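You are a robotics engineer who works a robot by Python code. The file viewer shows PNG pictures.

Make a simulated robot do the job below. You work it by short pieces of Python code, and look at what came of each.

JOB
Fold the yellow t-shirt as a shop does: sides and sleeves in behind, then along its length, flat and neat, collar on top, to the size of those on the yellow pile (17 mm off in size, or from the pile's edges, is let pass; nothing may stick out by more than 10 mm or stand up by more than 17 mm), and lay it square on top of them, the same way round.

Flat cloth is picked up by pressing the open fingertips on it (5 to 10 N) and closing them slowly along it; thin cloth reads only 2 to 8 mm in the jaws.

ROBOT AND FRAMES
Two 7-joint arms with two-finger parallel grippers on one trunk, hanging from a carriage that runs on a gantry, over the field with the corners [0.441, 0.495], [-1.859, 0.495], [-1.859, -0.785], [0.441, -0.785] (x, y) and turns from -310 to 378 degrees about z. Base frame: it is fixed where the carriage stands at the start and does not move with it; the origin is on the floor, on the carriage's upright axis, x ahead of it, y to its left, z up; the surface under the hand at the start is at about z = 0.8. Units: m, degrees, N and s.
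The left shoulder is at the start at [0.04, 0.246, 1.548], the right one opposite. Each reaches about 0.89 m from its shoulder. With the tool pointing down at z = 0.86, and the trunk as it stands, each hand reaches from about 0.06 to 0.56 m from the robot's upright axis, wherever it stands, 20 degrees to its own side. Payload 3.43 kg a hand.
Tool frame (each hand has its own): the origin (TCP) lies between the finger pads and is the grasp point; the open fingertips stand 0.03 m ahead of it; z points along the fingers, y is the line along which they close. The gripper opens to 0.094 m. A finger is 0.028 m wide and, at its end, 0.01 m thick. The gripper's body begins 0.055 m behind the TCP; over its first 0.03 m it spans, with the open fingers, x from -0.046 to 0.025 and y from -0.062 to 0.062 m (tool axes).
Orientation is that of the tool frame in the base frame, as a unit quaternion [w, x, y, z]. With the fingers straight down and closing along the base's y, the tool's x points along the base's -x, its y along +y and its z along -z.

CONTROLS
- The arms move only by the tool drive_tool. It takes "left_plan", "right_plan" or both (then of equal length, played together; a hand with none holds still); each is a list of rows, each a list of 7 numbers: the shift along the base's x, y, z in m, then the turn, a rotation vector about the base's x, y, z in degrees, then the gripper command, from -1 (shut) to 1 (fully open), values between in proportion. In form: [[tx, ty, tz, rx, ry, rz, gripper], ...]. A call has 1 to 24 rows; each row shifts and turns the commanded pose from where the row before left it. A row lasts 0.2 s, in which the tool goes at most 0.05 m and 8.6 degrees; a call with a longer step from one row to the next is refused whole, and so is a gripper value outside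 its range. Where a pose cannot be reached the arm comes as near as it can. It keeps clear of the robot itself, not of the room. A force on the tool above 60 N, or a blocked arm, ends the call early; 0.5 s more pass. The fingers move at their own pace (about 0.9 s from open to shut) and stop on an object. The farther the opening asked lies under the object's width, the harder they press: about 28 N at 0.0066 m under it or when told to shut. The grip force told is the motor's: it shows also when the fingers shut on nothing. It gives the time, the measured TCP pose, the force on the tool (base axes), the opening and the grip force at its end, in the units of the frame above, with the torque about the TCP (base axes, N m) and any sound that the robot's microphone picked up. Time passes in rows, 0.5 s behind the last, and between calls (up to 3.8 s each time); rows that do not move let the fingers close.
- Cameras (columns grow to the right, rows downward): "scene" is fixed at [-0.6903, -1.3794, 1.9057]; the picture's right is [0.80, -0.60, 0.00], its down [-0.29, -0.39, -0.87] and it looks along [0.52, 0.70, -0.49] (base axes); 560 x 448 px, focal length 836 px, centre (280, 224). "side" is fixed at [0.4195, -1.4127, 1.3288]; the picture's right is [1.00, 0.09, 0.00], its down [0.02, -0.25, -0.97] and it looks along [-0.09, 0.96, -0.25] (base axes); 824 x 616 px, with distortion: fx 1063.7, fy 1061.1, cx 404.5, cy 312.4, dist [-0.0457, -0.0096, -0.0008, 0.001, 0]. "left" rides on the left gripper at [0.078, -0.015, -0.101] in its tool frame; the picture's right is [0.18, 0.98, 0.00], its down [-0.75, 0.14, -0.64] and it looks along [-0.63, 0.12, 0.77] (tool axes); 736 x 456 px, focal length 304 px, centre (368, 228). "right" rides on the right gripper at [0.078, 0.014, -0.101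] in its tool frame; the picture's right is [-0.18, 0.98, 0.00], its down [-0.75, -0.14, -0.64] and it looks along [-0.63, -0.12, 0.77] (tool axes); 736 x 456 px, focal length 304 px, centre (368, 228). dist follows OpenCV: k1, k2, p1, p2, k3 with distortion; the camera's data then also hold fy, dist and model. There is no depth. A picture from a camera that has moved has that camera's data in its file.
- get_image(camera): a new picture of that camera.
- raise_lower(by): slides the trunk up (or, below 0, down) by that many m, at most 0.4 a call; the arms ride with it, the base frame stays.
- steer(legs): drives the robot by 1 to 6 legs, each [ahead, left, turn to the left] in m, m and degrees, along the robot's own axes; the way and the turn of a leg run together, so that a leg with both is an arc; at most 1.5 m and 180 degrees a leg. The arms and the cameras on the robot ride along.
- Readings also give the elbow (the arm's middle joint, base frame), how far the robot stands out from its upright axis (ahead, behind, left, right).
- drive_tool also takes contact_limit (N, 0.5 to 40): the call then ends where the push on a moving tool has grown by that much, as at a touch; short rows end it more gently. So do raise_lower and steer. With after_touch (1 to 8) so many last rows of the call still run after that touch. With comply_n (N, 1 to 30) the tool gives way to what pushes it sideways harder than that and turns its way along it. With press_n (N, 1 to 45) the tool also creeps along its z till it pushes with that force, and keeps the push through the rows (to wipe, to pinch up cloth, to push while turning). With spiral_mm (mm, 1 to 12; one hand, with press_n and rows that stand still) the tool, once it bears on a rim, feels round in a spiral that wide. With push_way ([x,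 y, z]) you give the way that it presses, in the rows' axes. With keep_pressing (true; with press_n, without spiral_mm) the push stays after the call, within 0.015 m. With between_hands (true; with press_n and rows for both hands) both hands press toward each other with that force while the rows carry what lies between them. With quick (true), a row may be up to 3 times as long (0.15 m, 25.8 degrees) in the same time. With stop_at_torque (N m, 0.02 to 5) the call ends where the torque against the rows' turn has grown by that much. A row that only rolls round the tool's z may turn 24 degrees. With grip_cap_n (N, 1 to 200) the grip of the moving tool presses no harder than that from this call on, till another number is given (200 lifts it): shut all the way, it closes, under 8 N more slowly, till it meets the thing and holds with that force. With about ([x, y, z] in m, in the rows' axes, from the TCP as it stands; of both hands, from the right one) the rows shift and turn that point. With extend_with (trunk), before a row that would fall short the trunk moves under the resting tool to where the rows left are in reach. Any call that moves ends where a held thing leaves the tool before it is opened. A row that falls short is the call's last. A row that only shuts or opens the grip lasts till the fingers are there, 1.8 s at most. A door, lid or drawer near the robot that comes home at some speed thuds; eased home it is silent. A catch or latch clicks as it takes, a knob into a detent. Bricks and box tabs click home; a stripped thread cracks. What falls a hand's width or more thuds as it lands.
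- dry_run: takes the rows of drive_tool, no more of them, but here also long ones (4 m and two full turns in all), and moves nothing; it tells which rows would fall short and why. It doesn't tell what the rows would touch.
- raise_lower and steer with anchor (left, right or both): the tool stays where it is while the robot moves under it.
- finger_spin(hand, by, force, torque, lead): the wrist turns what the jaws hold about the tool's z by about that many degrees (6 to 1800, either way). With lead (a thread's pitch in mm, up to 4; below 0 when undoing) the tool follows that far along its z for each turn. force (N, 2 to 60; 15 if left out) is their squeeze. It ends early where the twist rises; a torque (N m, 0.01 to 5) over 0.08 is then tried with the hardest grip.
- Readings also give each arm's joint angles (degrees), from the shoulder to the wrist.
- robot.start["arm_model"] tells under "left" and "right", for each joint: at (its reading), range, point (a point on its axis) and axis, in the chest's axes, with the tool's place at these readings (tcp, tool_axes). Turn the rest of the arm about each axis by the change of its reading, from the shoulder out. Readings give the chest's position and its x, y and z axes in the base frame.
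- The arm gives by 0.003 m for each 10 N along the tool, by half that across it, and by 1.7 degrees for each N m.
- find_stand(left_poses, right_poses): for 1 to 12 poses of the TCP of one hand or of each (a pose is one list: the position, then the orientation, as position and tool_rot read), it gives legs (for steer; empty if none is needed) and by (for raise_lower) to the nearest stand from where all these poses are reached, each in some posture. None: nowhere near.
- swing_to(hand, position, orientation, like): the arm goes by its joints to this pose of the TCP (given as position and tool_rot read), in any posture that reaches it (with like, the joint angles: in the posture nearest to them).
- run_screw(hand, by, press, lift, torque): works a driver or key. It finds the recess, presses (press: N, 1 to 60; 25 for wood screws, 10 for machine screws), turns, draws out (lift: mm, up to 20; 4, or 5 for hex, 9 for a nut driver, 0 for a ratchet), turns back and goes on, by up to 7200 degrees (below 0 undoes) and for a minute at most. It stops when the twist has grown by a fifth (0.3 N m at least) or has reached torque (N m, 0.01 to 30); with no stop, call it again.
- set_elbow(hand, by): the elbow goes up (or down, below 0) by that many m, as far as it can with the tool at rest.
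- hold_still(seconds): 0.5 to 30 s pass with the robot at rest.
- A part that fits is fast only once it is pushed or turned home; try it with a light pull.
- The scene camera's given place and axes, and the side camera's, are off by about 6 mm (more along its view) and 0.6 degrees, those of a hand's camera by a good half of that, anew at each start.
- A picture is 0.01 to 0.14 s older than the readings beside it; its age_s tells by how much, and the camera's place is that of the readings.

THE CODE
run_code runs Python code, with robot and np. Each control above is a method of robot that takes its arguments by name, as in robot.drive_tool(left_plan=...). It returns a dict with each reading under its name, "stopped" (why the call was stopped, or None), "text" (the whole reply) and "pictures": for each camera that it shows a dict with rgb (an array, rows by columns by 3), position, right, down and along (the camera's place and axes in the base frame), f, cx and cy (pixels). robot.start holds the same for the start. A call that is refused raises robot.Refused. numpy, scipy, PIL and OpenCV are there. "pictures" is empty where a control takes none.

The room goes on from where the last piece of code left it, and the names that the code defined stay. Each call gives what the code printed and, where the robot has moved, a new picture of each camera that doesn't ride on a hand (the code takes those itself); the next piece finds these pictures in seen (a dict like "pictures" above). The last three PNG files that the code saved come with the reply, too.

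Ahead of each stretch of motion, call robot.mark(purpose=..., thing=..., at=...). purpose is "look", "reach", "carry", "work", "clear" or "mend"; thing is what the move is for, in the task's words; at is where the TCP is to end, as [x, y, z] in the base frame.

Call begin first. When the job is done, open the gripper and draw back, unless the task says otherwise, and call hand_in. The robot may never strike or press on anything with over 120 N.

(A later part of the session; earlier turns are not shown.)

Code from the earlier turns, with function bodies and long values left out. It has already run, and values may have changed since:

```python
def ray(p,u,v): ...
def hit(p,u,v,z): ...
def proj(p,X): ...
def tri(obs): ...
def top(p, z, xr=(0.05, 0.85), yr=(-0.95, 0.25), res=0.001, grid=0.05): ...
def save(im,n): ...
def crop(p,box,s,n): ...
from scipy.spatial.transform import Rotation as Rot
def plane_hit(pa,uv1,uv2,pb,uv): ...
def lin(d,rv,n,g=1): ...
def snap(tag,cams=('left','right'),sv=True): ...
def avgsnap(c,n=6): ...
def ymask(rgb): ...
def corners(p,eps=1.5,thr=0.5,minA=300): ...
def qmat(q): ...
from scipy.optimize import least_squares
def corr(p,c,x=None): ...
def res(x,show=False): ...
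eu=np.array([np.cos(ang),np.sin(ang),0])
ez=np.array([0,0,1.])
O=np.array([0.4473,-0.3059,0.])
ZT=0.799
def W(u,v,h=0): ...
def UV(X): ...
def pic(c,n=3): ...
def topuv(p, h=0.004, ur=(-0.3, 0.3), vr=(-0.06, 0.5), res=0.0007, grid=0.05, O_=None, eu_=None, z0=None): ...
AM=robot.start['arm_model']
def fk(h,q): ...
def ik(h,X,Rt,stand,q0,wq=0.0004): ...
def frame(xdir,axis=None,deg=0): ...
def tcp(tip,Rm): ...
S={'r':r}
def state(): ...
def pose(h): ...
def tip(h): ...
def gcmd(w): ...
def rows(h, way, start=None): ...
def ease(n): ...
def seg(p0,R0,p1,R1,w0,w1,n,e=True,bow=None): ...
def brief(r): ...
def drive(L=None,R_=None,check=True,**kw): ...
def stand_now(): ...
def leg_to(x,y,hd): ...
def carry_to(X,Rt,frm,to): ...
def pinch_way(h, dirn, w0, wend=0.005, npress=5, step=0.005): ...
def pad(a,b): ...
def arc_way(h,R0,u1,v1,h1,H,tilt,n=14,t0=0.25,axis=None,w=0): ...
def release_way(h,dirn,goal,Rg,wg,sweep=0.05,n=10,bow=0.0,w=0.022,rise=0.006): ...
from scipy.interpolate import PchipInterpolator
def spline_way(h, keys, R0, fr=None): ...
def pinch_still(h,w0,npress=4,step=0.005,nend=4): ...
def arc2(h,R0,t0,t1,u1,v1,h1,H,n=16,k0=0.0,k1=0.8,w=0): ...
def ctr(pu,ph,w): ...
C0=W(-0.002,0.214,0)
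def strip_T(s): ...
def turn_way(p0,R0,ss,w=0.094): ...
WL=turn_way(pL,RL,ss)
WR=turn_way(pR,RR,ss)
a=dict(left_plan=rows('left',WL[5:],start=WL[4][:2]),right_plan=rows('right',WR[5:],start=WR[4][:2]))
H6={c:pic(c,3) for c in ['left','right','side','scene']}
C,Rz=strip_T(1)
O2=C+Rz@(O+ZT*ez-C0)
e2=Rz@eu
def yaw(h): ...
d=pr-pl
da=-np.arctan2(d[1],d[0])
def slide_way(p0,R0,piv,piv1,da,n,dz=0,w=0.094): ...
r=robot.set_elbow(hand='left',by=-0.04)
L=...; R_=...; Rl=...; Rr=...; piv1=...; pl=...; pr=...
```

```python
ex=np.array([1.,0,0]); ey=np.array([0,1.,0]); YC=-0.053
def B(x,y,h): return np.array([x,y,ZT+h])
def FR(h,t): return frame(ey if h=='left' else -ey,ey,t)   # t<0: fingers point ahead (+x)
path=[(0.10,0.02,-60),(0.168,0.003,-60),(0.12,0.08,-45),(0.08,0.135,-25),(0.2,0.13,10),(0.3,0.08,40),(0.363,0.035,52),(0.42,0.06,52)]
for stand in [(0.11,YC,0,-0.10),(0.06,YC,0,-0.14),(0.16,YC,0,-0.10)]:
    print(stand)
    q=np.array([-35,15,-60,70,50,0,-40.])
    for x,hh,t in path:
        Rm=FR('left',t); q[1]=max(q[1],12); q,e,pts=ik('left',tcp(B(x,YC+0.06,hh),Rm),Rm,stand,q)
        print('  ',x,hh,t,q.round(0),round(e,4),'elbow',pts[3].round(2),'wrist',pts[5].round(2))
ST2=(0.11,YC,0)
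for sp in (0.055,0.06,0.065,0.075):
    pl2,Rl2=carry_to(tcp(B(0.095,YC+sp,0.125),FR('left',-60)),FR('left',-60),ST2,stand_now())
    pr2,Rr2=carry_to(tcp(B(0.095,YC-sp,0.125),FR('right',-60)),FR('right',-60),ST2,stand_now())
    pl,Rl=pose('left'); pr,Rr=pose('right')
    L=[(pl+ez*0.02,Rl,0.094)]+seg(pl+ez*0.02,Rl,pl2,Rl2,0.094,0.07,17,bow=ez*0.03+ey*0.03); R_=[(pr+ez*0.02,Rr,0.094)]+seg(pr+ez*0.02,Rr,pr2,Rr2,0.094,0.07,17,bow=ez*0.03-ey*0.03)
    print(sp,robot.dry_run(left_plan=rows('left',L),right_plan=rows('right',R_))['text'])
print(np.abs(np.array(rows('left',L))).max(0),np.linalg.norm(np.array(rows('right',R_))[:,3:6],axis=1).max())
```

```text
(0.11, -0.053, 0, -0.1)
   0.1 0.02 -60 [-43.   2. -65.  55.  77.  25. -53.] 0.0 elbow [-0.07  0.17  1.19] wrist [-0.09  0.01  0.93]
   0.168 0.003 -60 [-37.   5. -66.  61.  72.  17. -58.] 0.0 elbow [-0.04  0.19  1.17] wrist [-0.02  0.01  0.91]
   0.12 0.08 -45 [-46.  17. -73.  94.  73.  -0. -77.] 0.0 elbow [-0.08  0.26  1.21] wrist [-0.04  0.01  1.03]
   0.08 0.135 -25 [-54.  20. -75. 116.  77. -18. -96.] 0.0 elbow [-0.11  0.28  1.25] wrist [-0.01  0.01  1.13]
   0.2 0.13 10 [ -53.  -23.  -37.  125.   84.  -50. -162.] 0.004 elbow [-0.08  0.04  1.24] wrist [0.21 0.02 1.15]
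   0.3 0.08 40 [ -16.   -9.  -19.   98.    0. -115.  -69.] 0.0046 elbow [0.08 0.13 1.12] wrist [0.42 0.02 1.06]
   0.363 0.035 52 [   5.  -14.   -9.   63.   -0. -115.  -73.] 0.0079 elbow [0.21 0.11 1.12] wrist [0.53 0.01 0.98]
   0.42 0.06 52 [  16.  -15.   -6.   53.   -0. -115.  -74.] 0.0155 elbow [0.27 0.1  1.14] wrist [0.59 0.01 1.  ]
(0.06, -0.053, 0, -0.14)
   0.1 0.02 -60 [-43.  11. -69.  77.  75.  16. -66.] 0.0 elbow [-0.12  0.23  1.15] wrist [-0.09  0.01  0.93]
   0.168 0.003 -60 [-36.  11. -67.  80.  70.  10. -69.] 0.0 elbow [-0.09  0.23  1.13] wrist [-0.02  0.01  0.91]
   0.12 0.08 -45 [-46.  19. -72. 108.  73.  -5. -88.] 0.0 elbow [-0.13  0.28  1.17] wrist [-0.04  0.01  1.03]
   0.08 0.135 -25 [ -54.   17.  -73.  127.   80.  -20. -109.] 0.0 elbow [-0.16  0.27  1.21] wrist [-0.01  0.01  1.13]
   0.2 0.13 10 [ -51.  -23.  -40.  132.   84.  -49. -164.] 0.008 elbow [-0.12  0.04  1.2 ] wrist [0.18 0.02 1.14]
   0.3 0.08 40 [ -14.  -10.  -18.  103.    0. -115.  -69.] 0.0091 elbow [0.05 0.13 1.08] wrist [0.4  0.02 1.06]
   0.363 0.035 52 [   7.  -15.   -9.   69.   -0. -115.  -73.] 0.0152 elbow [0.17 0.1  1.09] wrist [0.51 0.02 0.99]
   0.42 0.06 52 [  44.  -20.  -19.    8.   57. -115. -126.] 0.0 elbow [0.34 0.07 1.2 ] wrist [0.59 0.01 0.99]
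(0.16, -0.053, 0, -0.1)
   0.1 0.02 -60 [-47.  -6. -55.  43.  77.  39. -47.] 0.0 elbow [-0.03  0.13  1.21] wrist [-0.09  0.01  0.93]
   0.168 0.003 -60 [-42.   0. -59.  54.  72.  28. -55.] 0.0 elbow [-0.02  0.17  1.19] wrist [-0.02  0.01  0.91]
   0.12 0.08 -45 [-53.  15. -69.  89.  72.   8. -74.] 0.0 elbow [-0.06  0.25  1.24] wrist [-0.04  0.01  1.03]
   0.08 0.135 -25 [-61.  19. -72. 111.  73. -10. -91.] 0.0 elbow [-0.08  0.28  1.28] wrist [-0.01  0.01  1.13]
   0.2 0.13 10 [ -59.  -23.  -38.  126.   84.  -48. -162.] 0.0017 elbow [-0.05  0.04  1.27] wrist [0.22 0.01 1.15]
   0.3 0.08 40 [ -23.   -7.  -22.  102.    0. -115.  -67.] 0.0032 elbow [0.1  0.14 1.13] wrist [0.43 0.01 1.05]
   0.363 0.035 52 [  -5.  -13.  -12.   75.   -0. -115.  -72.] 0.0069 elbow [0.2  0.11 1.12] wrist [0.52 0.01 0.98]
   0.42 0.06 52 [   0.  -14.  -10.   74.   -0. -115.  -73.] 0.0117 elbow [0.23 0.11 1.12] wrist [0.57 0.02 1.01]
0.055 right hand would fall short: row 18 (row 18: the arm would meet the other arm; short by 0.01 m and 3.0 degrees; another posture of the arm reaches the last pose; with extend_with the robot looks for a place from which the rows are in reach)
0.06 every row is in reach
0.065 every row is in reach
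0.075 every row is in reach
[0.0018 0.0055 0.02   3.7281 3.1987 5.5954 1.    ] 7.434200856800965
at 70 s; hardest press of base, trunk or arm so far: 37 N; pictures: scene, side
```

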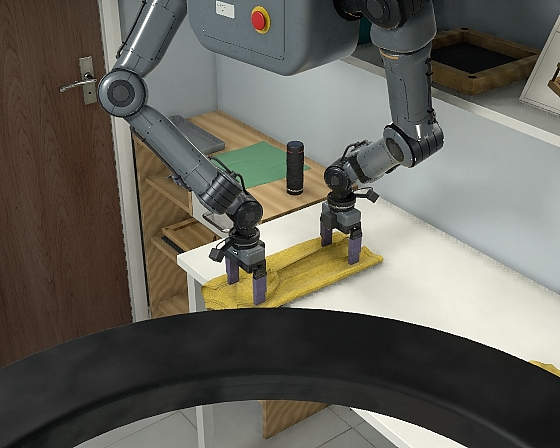

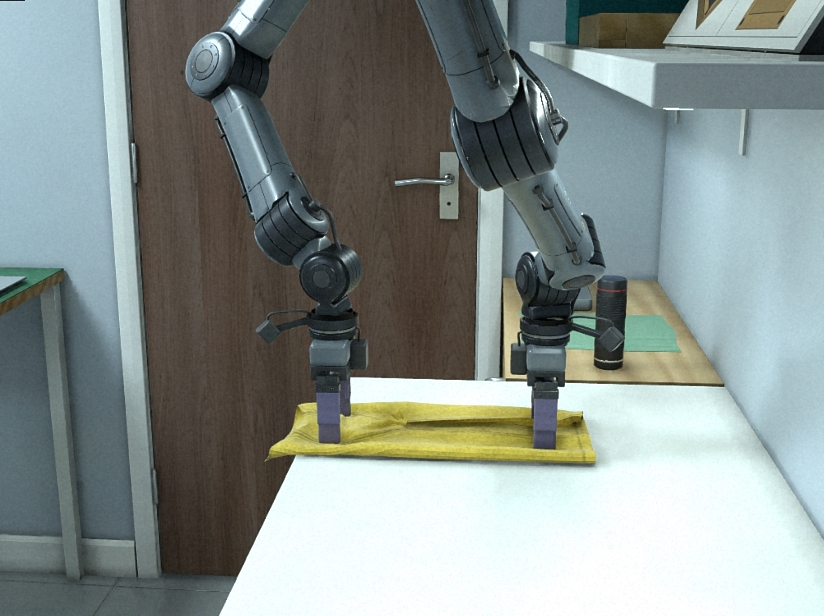

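```python
def FC(h,t,cv=20):
    sg=1 if h=='left' else -1
    R0=Rot.from_rotvec(ex*np.radians(-sg*cv)).as_matrix()@frame(sg*ey)
    return Rot.from_rotvec(ey*np.radians(t)).as_matrix()@R0
print(FC('left',0)[:,2],FC('right',0)[:,2])
def ik2(h,X,Rt,stand,q0):
    Rz=Rot.from_euler('z',stand[2],degrees=True).as_matrix(); c=np.array([stand[0],stand[1],1.548+stand[3]])
    Xl=Rz.T@(X-c); Rl=Rz.T@Rt; rg=np.array(AM[h]['range']); lo=rg[:,0].copy(); hi=rg[:,1].copy(); lo2=lo.copy(); lo2[1]=-8
    q0=np.clip(q0,lo+1,hi-1)
    def f(q):
        p,Rm,_=fk(h,q); return np.r_[(p-Xl)*10,Rot.from_matrix(Rm@Rl.T).as_rotvec(),(q-q0)*1e-5,np.maximum(0,18-(q-lo2))*4e-4,np.maximum(0,18-(hi-q))*4e-4]
    s=least_squares(f,q0,bounds=(lo,hi)); p,Rm,pts=fk(h,s.x)
    return s.x,np.linalg.norm(p-Xl),pts@Rz.T+c
for stand in [(0.13,YC,0,0),(0.13,YC,0,-0.03),(0.09,YC,0,-0.03)]:
    print(stand)
    q=np.array([-35,15,-60,70,50,0,-40.])
    for x,hh,t in path:
        Rm=FC('left',t); q,e,pts=ik2('left',tcp(B(x,YC+0.058,hh),Rm),Rm,stand,q)
        print('  ',x,hh,t,q.round(0),round(e,4),'elbow',pts[3].round(2),'wrist',pts[5].round(2))
```

```text
[ 0.     -0.342  -0.9397] [ 0.      0.342  -0.9397]
(0.13, -0.053, 0, 0)
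   0.1 0.02 -60 [-39.  -3. -27.  36.  14.  61. -85.] 0.0 elbow [-0.02  0.16  1.27] wrist [-0.08  0.08  0.92]
   0.168 0.003 -60 [-34.  -1. -34.  38.  23.  53. -75.] 0.0 elbow [0.   0.17 1.25] wrist [-0.01  0.08  0.91]
   0.12 0.08 -45 [-48.  18. -53.  79.  36.  18. -67.] 0.0 elbow [-0.06  0.28  1.31] wrist [-0.03  0.08  1.03]
   0.08 0.135 -25 [-48.  32. -66. 103.  41. -13. -63.] 0.0 elbow [-0.05  0.35  1.34] wrist [-0.01  0.08  1.12]
   0.2 0.13 10 [-36.  19. -25. 111. -48. -60. -12.] 0.0 elbow [0.   0.29 1.27] wrist [0.24 0.08 1.13]
   0.3 0.08 40 [ 33.  21. -88.  66. -66.   2.  43.] 0.0 elbow [0.35 0.29 1.27] wrist [0.43 0.08 1.04]
   0.363 0.035 52 [  41.   -7. -147.   20.  -32.   67.   67.] 0.0011 elbow [0.37 0.14 1.28] wrist [0.52 0.08 0.97]
   0.42 0.06 52 [  46.   -6. -147.   20.  -31.   69.   70.] 0.0029 elbow [0.39 0.14 1.3 ] wrist [0.57 0.09 1.  ]
(0.13, -0.053, 0, -0.03)
   0.1 0.02 -60 [-43.   3. -43.  46.  37.  52. -66.] 0.0 elbow [-0.04  0.19  1.25] wrist [-0.08  0.08  0.92]
   0.168 0.003 -60 [-35.   5. -53.  47.  46.  41. -57.] 0.0 elbow [-0.01  0.2   1.23] wrist [-0.01  0.08  0.91]
   0.12 0.08 -45 [-48.  23. -59.  86.  42.  13. -66.] 0.0 elbow [-0.06  0.3   1.29] wrist [-0.03  0.08  1.03]
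   0.08 0.135 -25 [-48.  35. -70. 109.  46. -15. -65.] 0.0 elbow [-0.04  0.36  1.31] wrist [-0.01  0.08  1.12]
   0.2 0.13 10 [-25.  31. -39. 117. -53. -57.  11.] 0.0 elbow [0.07 0.35 1.24] wrist [0.24 0.08 1.13]
   0.3 0.08 40 [ 36.  25. -90.  76. -66.   2.  49.] 0.0 elbow [0.36 0.31 1.26] wrist [0.43 0.08 1.04]
   0.363 0.035 52 [  48.   -3. -138.   32.  -45.   59.   59.] 0.0 elbow [0.4  0.16 1.27] wrist [0.53 0.08 0.96]
   0.42 0.06 52 [  52.   -5. -147.   27.  -35.   70.   68.] 0.0 elbow [0.42 0.14 1.29] wrist [0.58 0.08 0.99]
(0.09, -0.053, 0, -0.03)
   0.1 0.02 -60 [-37.   7. -56.  48.  51.  40. -55.] 0.0 elbow [-0.06  0.21  1.24] wrist [-0.08  0.08  0.92]
   0.168 0.003 -60 [-29.   9. -64.  48.  53.  30. -49.] 0.0 elbow [-0.02  0.22  1.21] wrist [-0.01  0.08  0.91]
   0.12 0.08 -45 [-38.  27. -70.  88.  49.   4. -61.] 0.0 elbow [-0.06  0.32  1.26] wrist [-0.03  0.08  1.03]
   0.08 0.135 -25 [-43.  36. -71. 112.  45. -21. -64.] 0.0 elbow [-0.06  0.37  1.3 ] wrist [-0.01  0.08  1.12]
   0.2 0.13 10 [ -9.  35. -50. 115. -59. -51.  27.] 0.0 elbow [0.1  0.37 1.23] wrist [0.24 0.08 1.13]
   0.3 0.08 40 [ 41.  21. -94.  69. -66.   9.  48.] 0.0 elbow [0.35 0.29 1.27] wrist [0.43 0.08 1.04]
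   0.363 0.035 52 [  47.   -7. -147.   22.  -35.   69.   67.] 0.001 elbow [0.36 0.14 1.27] wrist [0.52 0.08 0.96]
   0.42 0.06 52 [  51.   -6. -147.   21.  -32.   72.   71.] 0.0033 elbow [0.38 0.14 1.29] wrist [0.57 0.09 1.  ]
at 70 s; hardest press of base, trunk or arm so far: 37 N; pictures: none, as the robot has not moved
```

```python
ST2=(0.04,YC,0); SP=0.058
pl2,Rl2=carry_to(tcp(B(0.085,YC+SP,0.085),FC('left',-62)),FC('left',-62),ST2,stand_now())
pr2,Rr2=carry_to(tcp(B(0.085,YC-SP,0.085),FC('right',-62)),FC('right',-62),ST2,stand_now())
pl,Rl=pose('left'); pr,Rr=pose('right')
L=[(pl+ez*0.008,Rl,0.094),(pl+ez*0.028,Rl,0.094)]+seg(pl+ez*0.028,Rl,pl2,Rl2,0.094,0.07,19,bow=ez*0.035+ey*0.02)
R_=[(pr+ez*0.008,Rr,0.094),(pr+ez*0.028,Rr,0.094)]+seg(pr+ez*0.028,Rr,pr2,Rr2,0.094,0.07,19,bow=ez*0.035-ey*0.03)
def lowest(way):
    m=[]
    for X,Rm,w in way:
        pts=np.array([[x,y,0.03] for x in(-.014,.014) for y in(-w/2-.01,w/2+.01)]+[[x,y,-0.055] for x in(-.046,.025) for y in(-.062,.062)]+[[0.1,y,-0.09] for y in(-.03,.03)])
        m.append((X+pts@Rm.T)[:,2].min()-ZT)
    return np.round(m,3)
print(lowest(L),lowest(R_),[np.linalg.norm(np.array(rows(h,w))[:,3:6],axis=1).max() for h,w in(('left',L),('right',R_))])
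robot.mark(purpose="reach",thing="yellow t-shirt: both shoulders",at=list(map(float,tcp(B(0.168,YC+SP,0.003),FC('left',-62)))))
drive(L,R_)
r=robot.steer(legs=[leg_to(*ST2)]); S['r']=r; brief(r)
J1={c:pic(c,4) for c in ['left','right','side','scene']}
save(np.vstack([J1['left']['rgb'],J1['right']['rgb']]),'a.png')
crop(J1['side'],(220,340,620,500),4,'b.png')
```

```text
[0.014 0.034 0.037 0.04  0.044 0.048 0.052 0.056 0.059 0.062 0.063 0.064 0.063 0.061 0.058 0.055 0.052 0.049 0.047 0.045 0.043] [0.014 0.034 0.037 0.04  0.043 0.047 0.051 0.054 0.058 0.06  0.062 0.063 0.062 0.061 0.059 0.057 0.053 0.05  0.047 0.045 0.043] [np.float64(7.40025613668257), np.float64(6.218610649904469)]
t 74.9 stopped None
  left tip uvh [-0.1426  0.2557  0.0843] tcp [0.2463, -0.0643, 0.8965] F [-1.3, -0.1, 0.3] open 0.069 grip 0.1 q [-28.1, 15.0, -82.0, 56.5, 69.6, 19.2, -44.4]
  right tip uvh [-0.1428  0.1397  0.0836] tcp [0.264, -0.1997, 0.8957] F [1.0, 3.8, 0.5] open 0.069 grip 0.1 q [-23.0, 13.9, -94.2, 51.7, 77.3, 10.4, -38.2]
  stand [0.231, -0.1403, 7.5] [0.2357, -0.1354, 1.5481]
  > left joints allow a turn about the tool's z of: [140.0, -290.0]
  > right joints allow a turn about the tool's z of: [290.0, -140.0]
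  > hardest press of base, trunk or arm so far: 37 N
  > stops so far: 1
t 76.8 stopped None
  left tip uvh [-0.3159  0.3554  0.0843] tcp [0.0625, 0.0151, 0.8965] F [-0.6, 1.2, -0.8] open 0.069 grip 0.1 q [-28.1, 14.9, -82.0, 56.4, 69.6, 19.2, -44.3]
  right tip uvh [-0.3313  0.2402  0.0836] tcp [0.0624, -0.1216, 0.8957] F [1.5, 2.7, -0.9] open 0.069 grip 0.2 q [-23.0, 13.9, -94.2, 51.7, 77.3, 10.3, -38.2]
  stand [0.0451, -0.0567, 0.1] [0.0429, -0.0537, 1.5481]
  > hardest press of base, trunk or arm so far: 37 N
  > stops so far: 1
at 77 s; hardest press of base, trunk or arm so far: 37 N; pictures: scene, side, a.png, b.png
```

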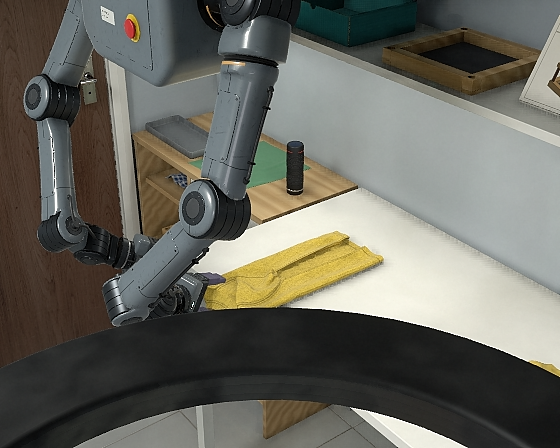

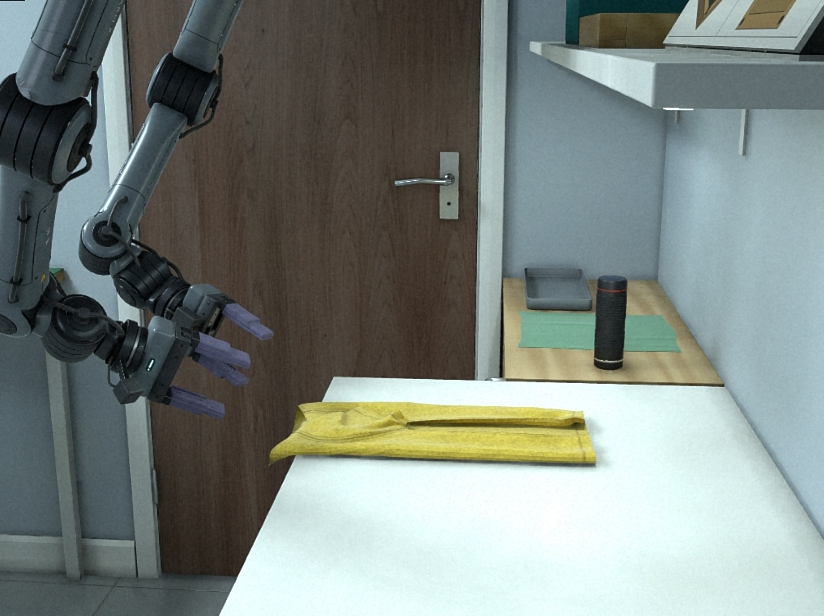

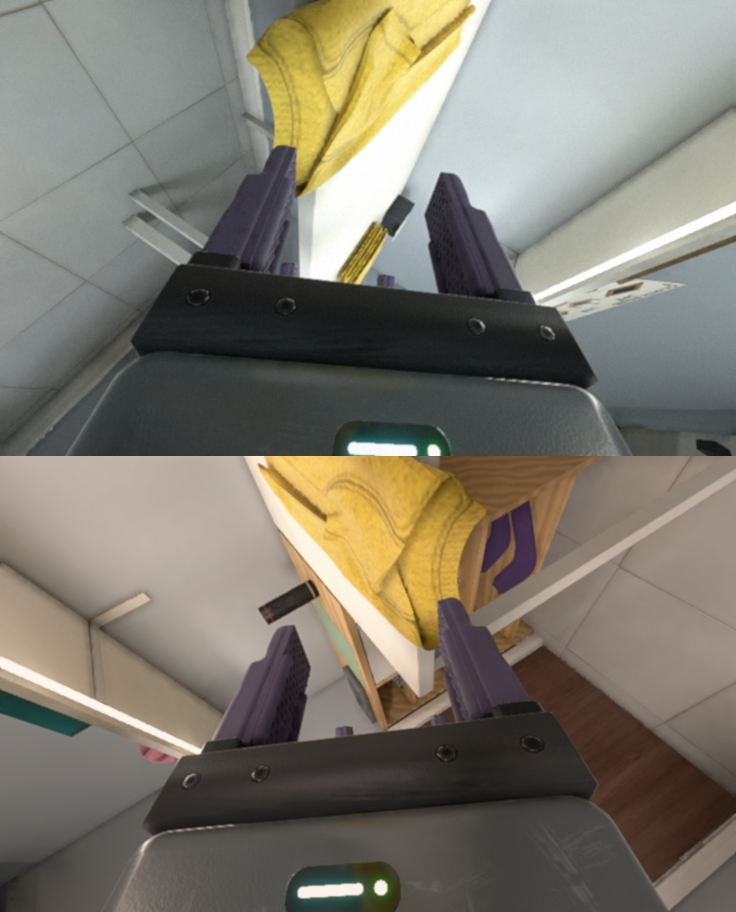

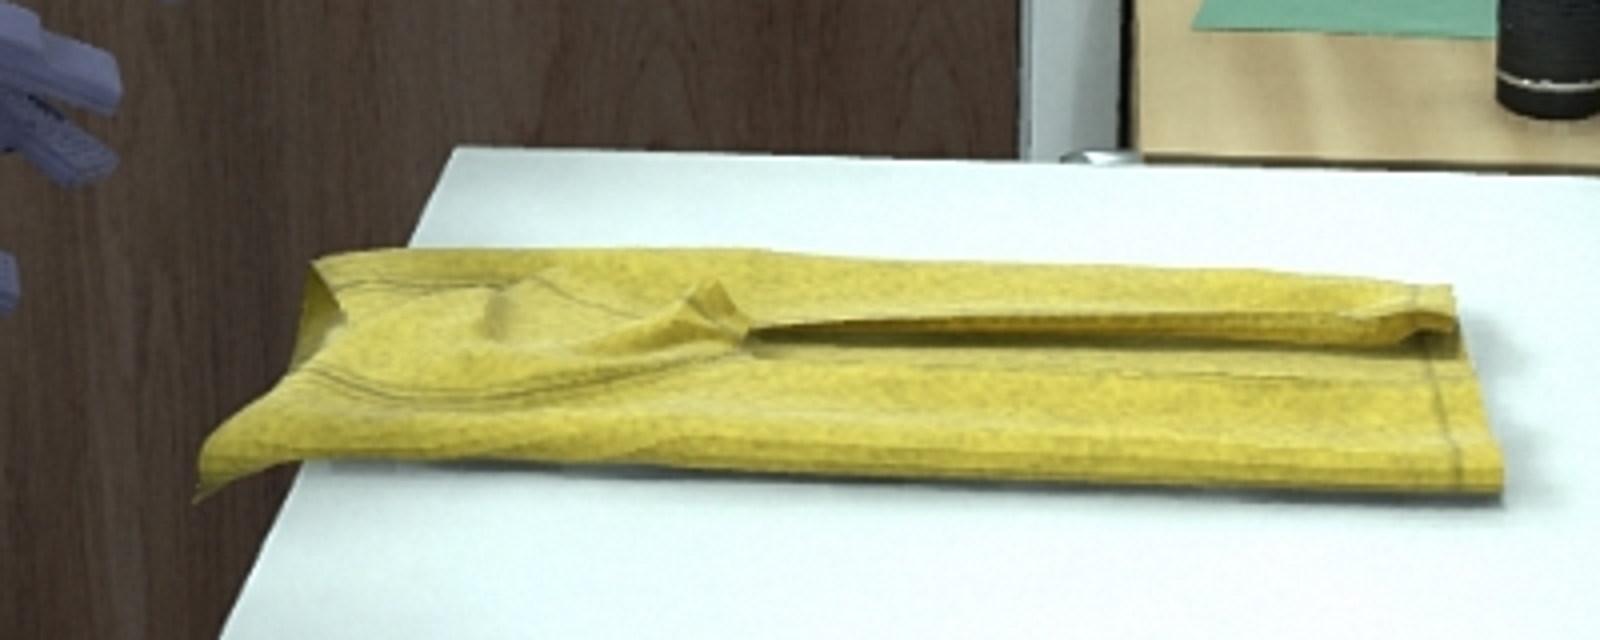

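```python
crop(J1['left'],(220,0,480,220),4,'a.png'); crop(J1['right'],(240,0,500,220),4,'b.png')
for n,o in {'neck R':[(J1['right'],486,56),(J1['side'],268.3,465.3)],
 'shoulder L':[(J1['left'],272,21),(J1['side'],298,405),(J1['right'],428,193)],
 'seam L':[(J1['left'],325,69),(J1['right'],398,141)],
 'seam R':[(J1['right'],425,52),(J1['side'],297,432.3)],
 'hem R low':[(J1['side'],595.3,463.3),(J1['scene'],383,262)],
 }.items():
    X,e=tri(o); print(n,X,e)
for px in [(595.3,463.3),(585,422),(292,455.5),(440,458.5)]: print(hit(J1['side'],*px,0.802))
for z in (0.79,0.78,0.77): print(hit(J1['left'],247,57,z))
```

```text
neck R [ 0.1284 -0.1052  0.7702] [array([-1.7,  1. ]), array([-0.4,  0.7])]
shoulder L [0.1394 0.0305 0.8015] [array([23.6, -3.9]), array([-4.3,  4.7]), array([3.8, 1.6])]
seam L [ 0.1784 -0.0177  0.8044] [array([8.3, 1.7]), array([ 6.5, -0.6])]
seam R [ 0.1633 -0.1012  0.8049] [array([-16.9,  12.1]), array([-3.6,  9.2])]
hem R low [ 0.5559 -0.1442  0.8026] [array([-0.4,  0.9]), array([ 0.1, -0.5])]
[ 0.5569 -0.14    0.802 ]
[0.5561 0.009  0.802 ]
[ 0.169  -0.1428  0.802 ]
[ 0.3601 -0.1382  0.802 ]
[0.1114 0.0147 0.79  ]
[0.1206 0.006  0.78  ]
[ 0.1299 -0.0027  0.77  ]
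at 77 s; hardest press of base, trunk or arm so far: 37 N; pictures: a.png, b.png
```

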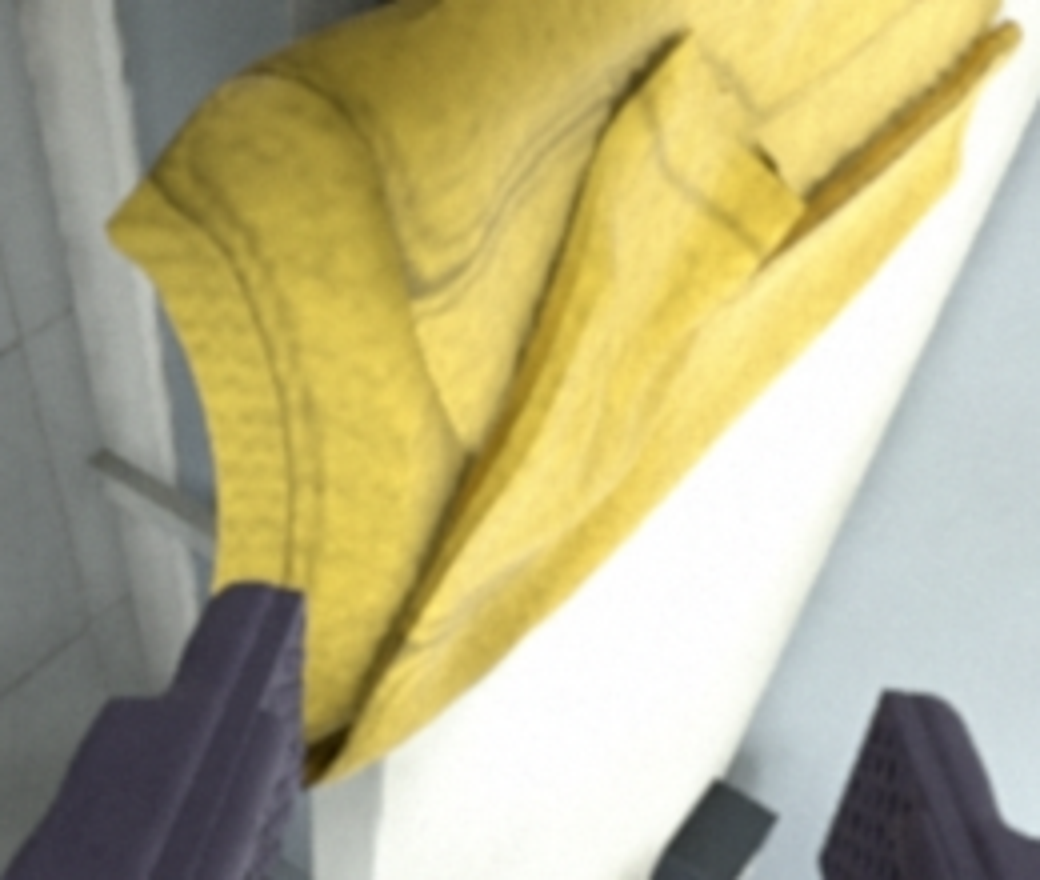

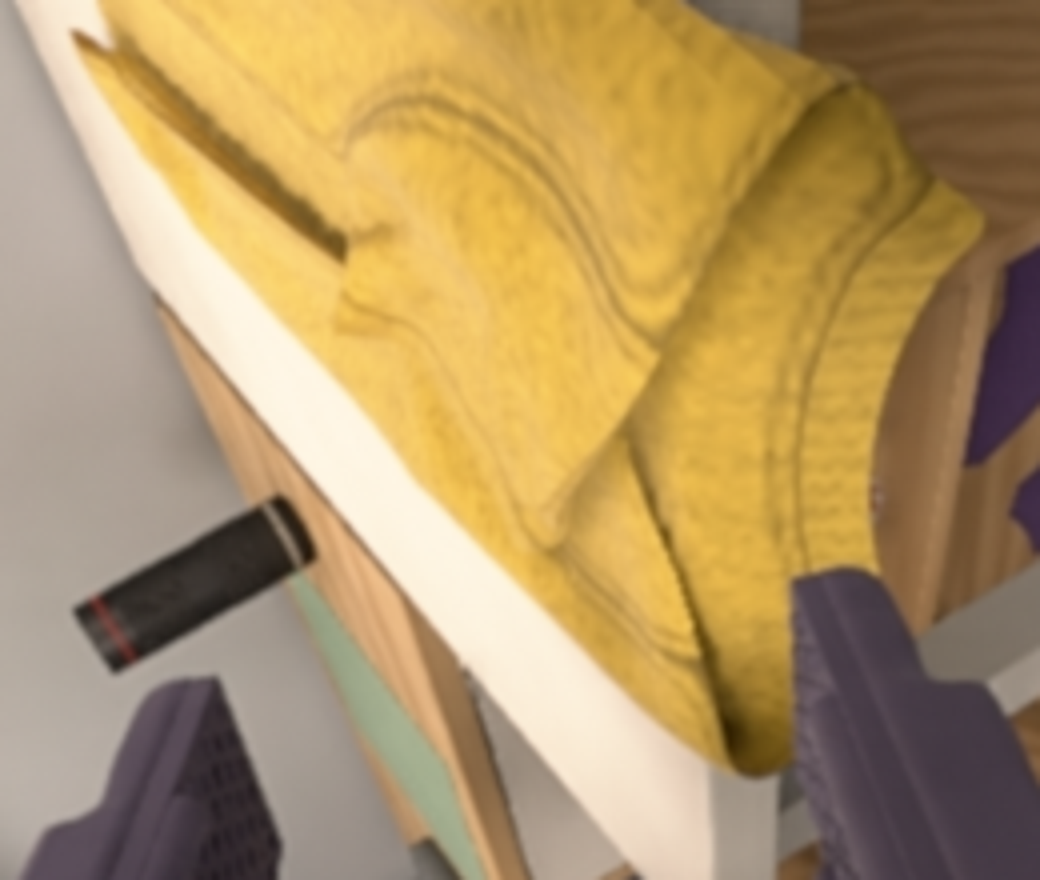

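```python
def xway(h,keys,cv=20):
    # keys: row, x, y, height, tilt, opening  (fingertip centre)
    K=np.array(keys,float); f=PchipInterpolator(K[:,0],K[:,1:]); way=[]
    for i in range(1,int(K[-1,0])+1):
        x,y,hh,t,w=f(i); Rm=FC(h,t,cv); way.append((tcp(B(x,y,hh),Rm),Rm,max(w,0)))
    return way
def scoop(h,y):
    X=tip(h); keys=[(0,X[0],X[1],X[2]-ZT,-62,0.07)]
    nx,nz=np.cos(np.radians(62)),np.sin(np.radians(62))
    for i,px,ph,w in [(3,0.078,-0.015,0.09),(5,0.105,-0.044,0.092),(7,0.150,-0.044,0.088),(9,0.162,-0.022,0.062),(11,0.165,0.0,0.04),(12,0.165,0.001,0.030),(13,0.165,0.001,0.021),(14,0.165,0.001,0.013),(15,0.165,0.001,0.006)]:
        keys.append((i,px+nx*w/2,y,ph+nz*w/2,-62,w))
    way=xway(h,keys); way[-1]=(way[-1][0],way[-1][1],0); return way+[way[-1]]
L=scoop('left',YC+SP); R_=scoop('right',YC-SP)
drive(L,R_)
J2={c:pic(c,4) for c in ['left','right','side']}
save(np.vstack([J2['left']['rgb'],J2['right']['rgb']]),'a.png')
crop(J2['side'],(220,340,620,500),4,'b.png')
```

```text
t 80.2 stopped None
  left tip uvh [-0.2376  0.345   0.0044] tcp [0.1415, 0.015, 0.8166] F [-2.8, 0.9, 2.2] open 0.0078 grip 17.2 q [-19.7, -1.0, -62.8, 26.3, 56.5, 35.9, -39.3]
  right tip uvh [-0.2523  0.2303  0.0045] tcp [0.142, -0.1211, 0.8167] F [1.5, 2.7, 1.6] open 0.0069 grip 17.4 q [-21.2, 0.5, -59.2, 31.1, 51.9, 37.5, -44.6]
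  stand [0.0446, -0.0565, 0.0] [0.0424, -0.0535, 1.548]
  > left joints allow a turn about the tool's z of: [80.0, -320.0]
  > right joints allow a turn about the tool's z of: [320.0, -80.0]
  > hardest press of base, trunk or arm so far: 37 N
  > stops so far: 1
at 80 s; hardest press of base, trunk or arm so far: 37 N; pictures: scene, side, a.png, b.png
```

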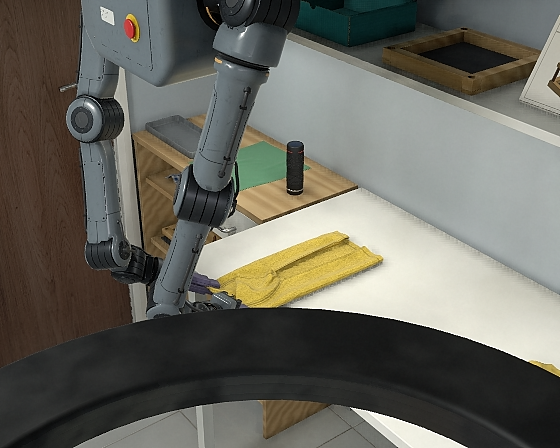

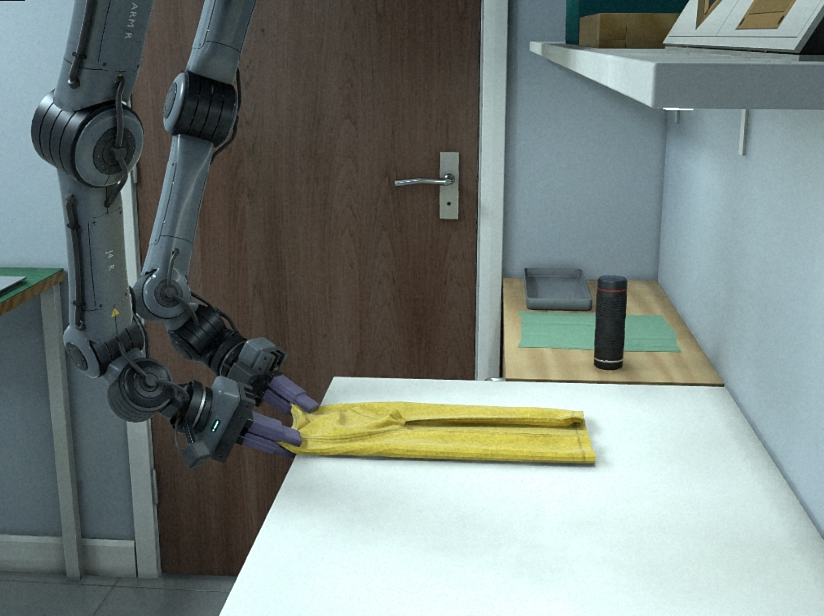

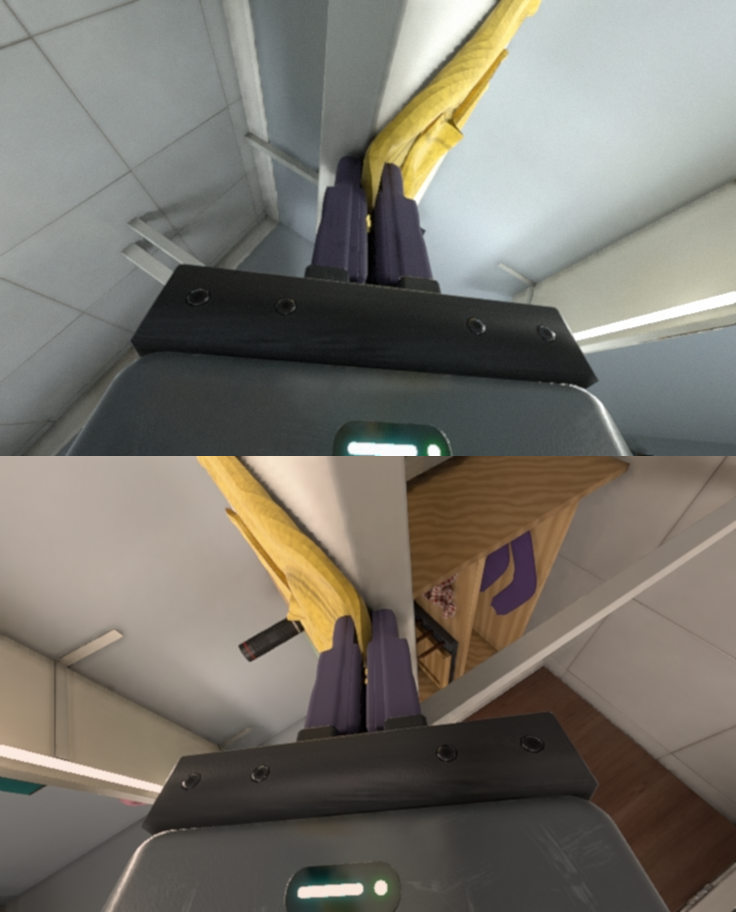

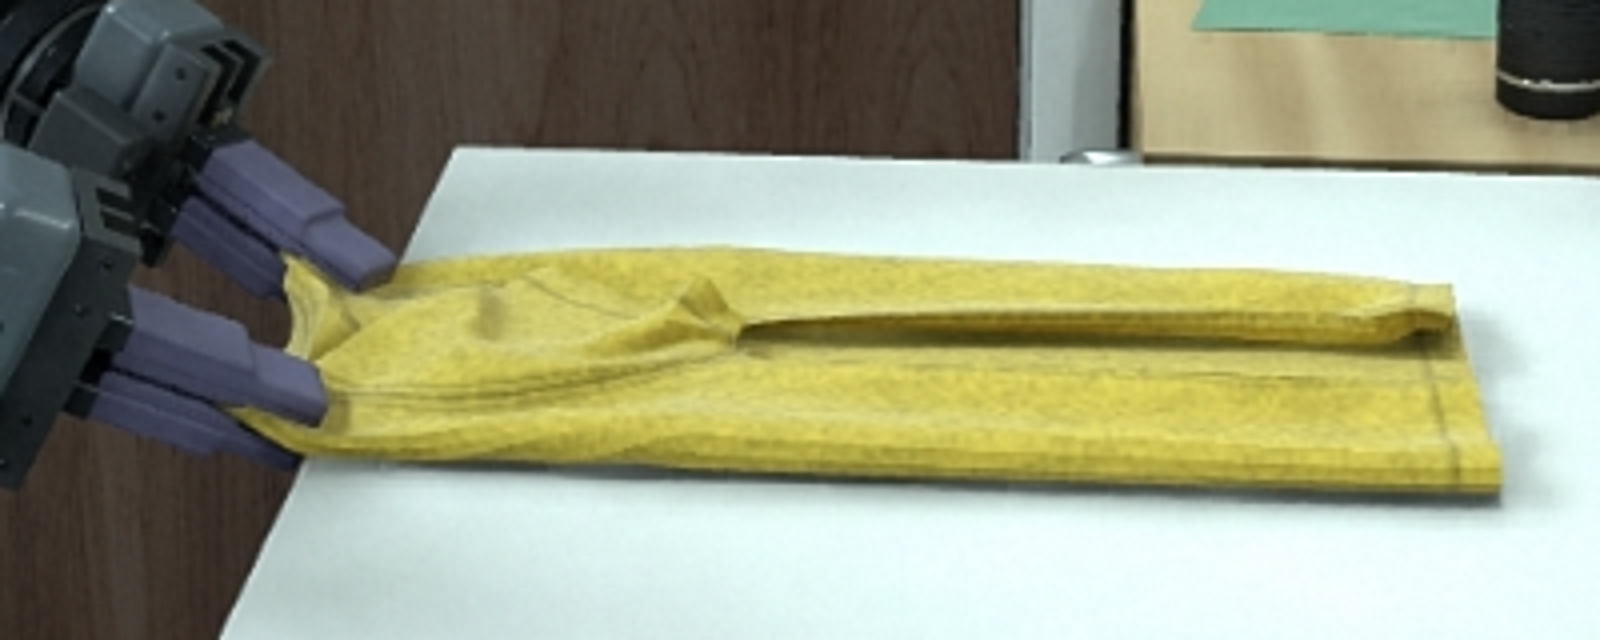

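```python
def both(keys):
    out=[]
    for h,sg in (('left',1),('right',-1)):
        X=tip(h); k=[(0,X[0],X[1],X[2]-ZT,keys[0][3],keys[0][4])]+[(i,x,YC+sg*SP,hh,t,w) for i,x,hh,t,w in keys[1:]]
        out.append(xway(h,k))
    return out
L,R_=both([(0,0,0,-62,0),(2,0.158,0.02,-61,0),(6,0.118,0.07,-52,0),(11,0.09,0.125,-30,0)])
robot.mark(purpose="work",thing="yellow t-shirt: fold along its length, collar on top",at=list(map(float,tcp(B(0.38,YC+SP,0.035),FC('left',52)))))
drive(L,R_)
J3={c:pic(c,4) for c in ['left','right','side']}
save(np.vstack([J3['left']['rgb'],J3['right']['rgb']]),'a.png')
crop(J3['side'],(170,280,570,500),4,'b.png')
```

```text
t 83.6 stopped None
  left tip uvh [-0.3136  0.3558  0.1239] tcp [0.0756, 0.0159, 0.9473] F [-1.2, -0.8, -0.8] open 0.0078 grip 16.6 q [-23.8, 36.7, -84.6, 103.3, 49.2, -22.7, -52.1]
  right tip uvh [-0.329   0.2396  0.1235] tcp [0.0757, -0.122, 0.9469] F [2.2, 2.7, -0.3] open 0.0066 grip 16.8 q [-30.6, 35.4, -75.5, 103.8, 44.2, -20.3, -55.6]
  stand [0.0446, -0.0565, 0.0] [0.0424, -0.0536, 1.5486]
  > left joints allow a turn about the tool's z of: [130.0, -260.0]
  > right joints allow a turn about the tool's z of: [260.0, -130.0]
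  > hardest press of base, trunk or arm so far: 37 N
  > stops so far: 1
at 85 s; hardest press of base, trunk or arm so far: 37 N; pictures: scene, side, a.png, b.png
```

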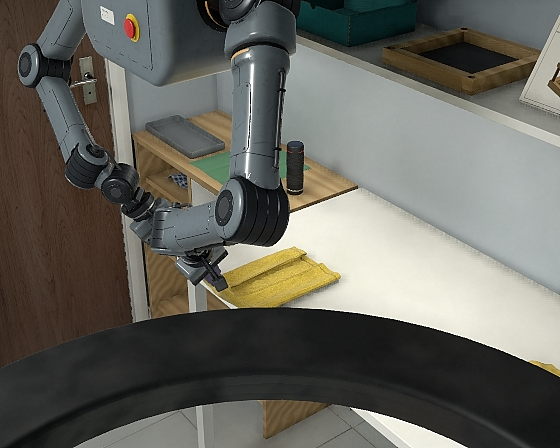

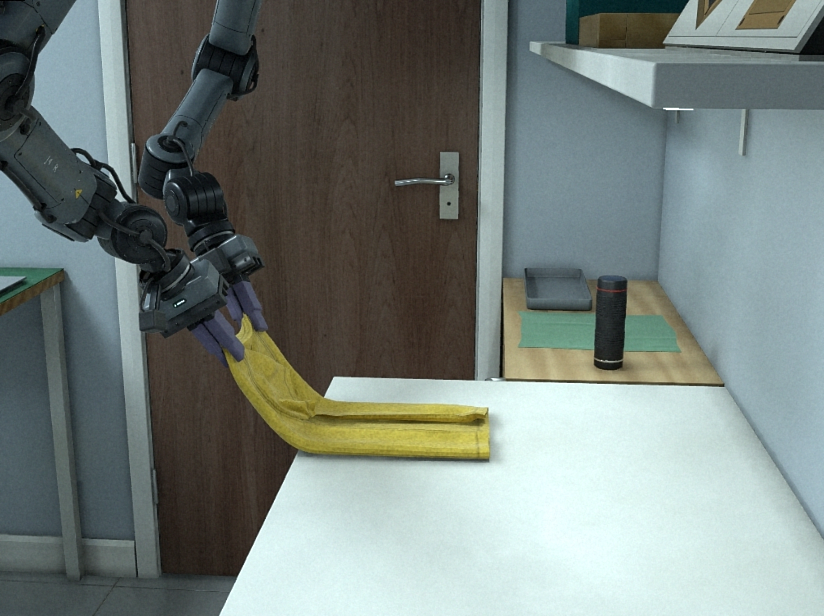

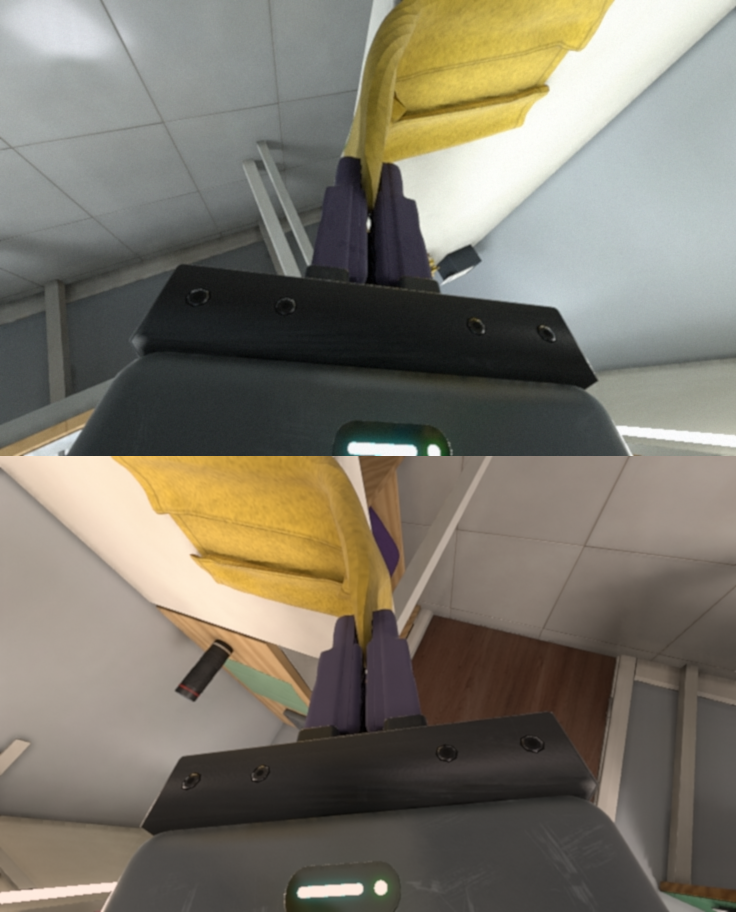

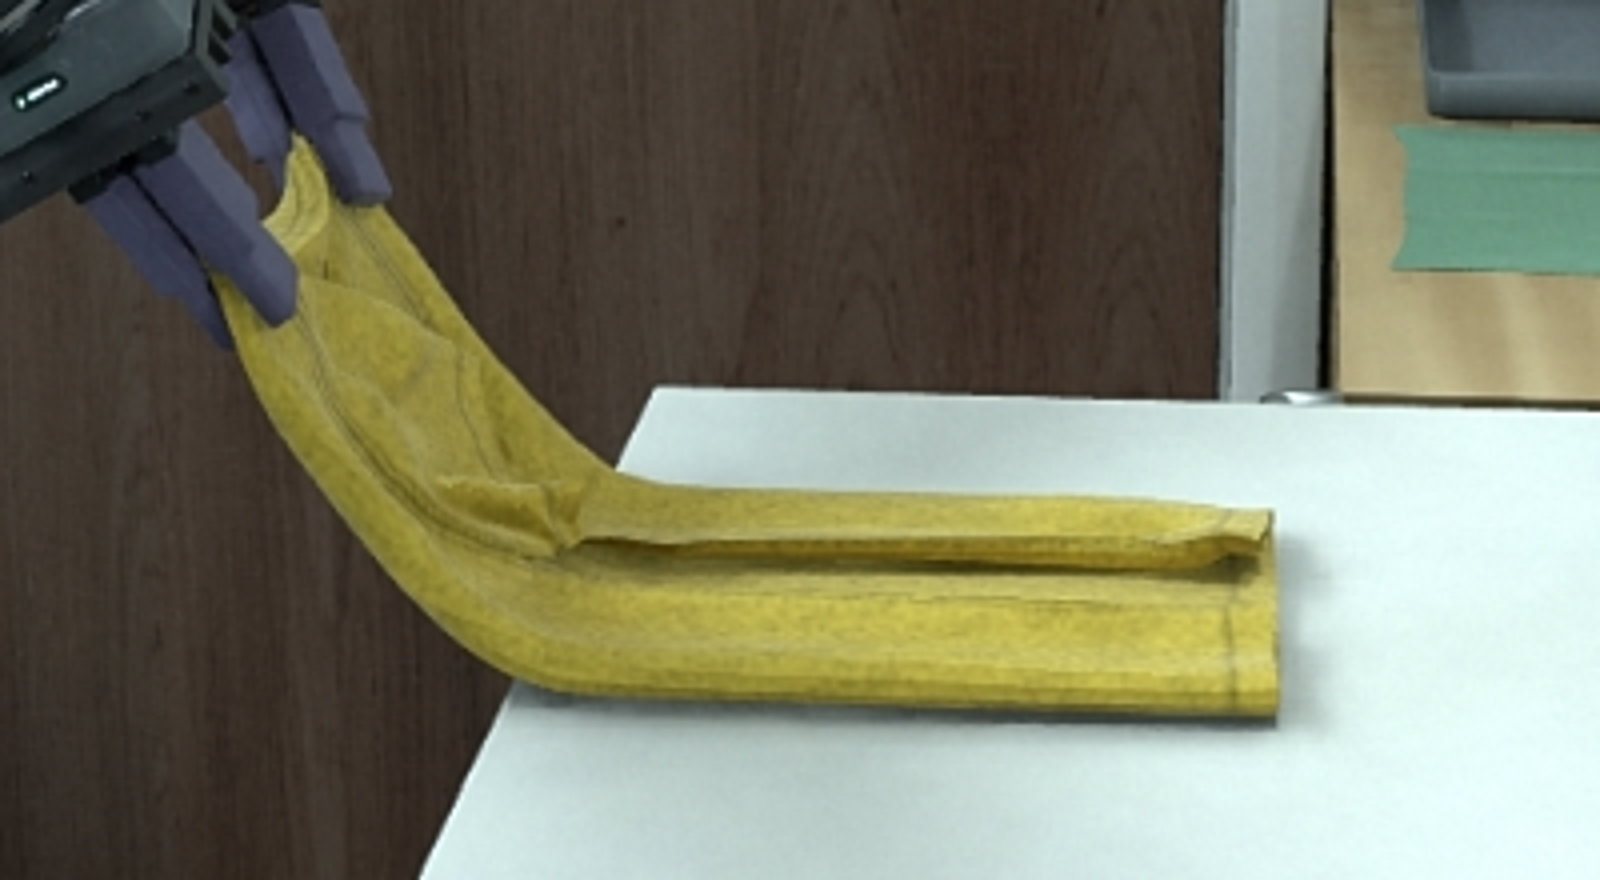

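```python
print(hit(J3['side'],489.3,460,0.802),hit(J3['side'],488.5,417,0.802))
r=robot.steer(legs=[leg_to(0.185,YC,0)]); S['r']=r; brief(r)
J4={c:pic(c,4) for c in ['left','right','side']}
save(np.vstack([J4['left']['rgb'],J4['right']['rgb']]),'a.png')
crop(J4['side'],(220,280,620,500),4,'b.png')
print(hit(J4['side'],489.3,460,0.802))
L,R_=both([(0,0,0,-30,0),(5,0.258,0.098,8,0),(10,0.30,0.066,42,0),(13,0.34,0.052,52,0),(16,0.372,0.04,54,0)])
print(np.linalg.norm(np.array(rows('left',L))[:,3:6],axis=1).max(),robot.dry_run(left_plan=rows('left',L),right_plan=rows('right',R_))['text'])
```

```text
[ 0.423  -0.1386  0.802 ] [0.4212 0.0197 0.802 ]
t 86.2 stopped None
  left tip uvh [-0.1726  0.3373  0.124 ] tcp [0.2178, 0.0162, 0.9474] F [-1.2, -0.3, -1.4] open 0.0078 grip 17.4 q [-23.9, 36.7, -84.6, 103.3, 49.2, -22.7, -52.1]
  right tip uvh [-0.1878  0.2213  0.1234] tcp [0.218, -0.1215, 0.9468] F [2.4, 0.1, 0.5] open 0.0066 grip 16.1 q [-30.6, 35.3, -75.5, 103.7, 44.2, -20.4, -55.7]
  stand [0.1859, -0.0549, 0.1] [0.1844, -0.0535, 1.5485]
  > hardest press of base, trunk or arm so far: 37 N
  > stops so far: 1
[ 0.423  -0.1386  0.802 ]
7.878941606127089 every row is in reach
at 88 s; hardest press of base, trunk or arm so far: 37 N; pictures: scene, side, a.png, b.png
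```

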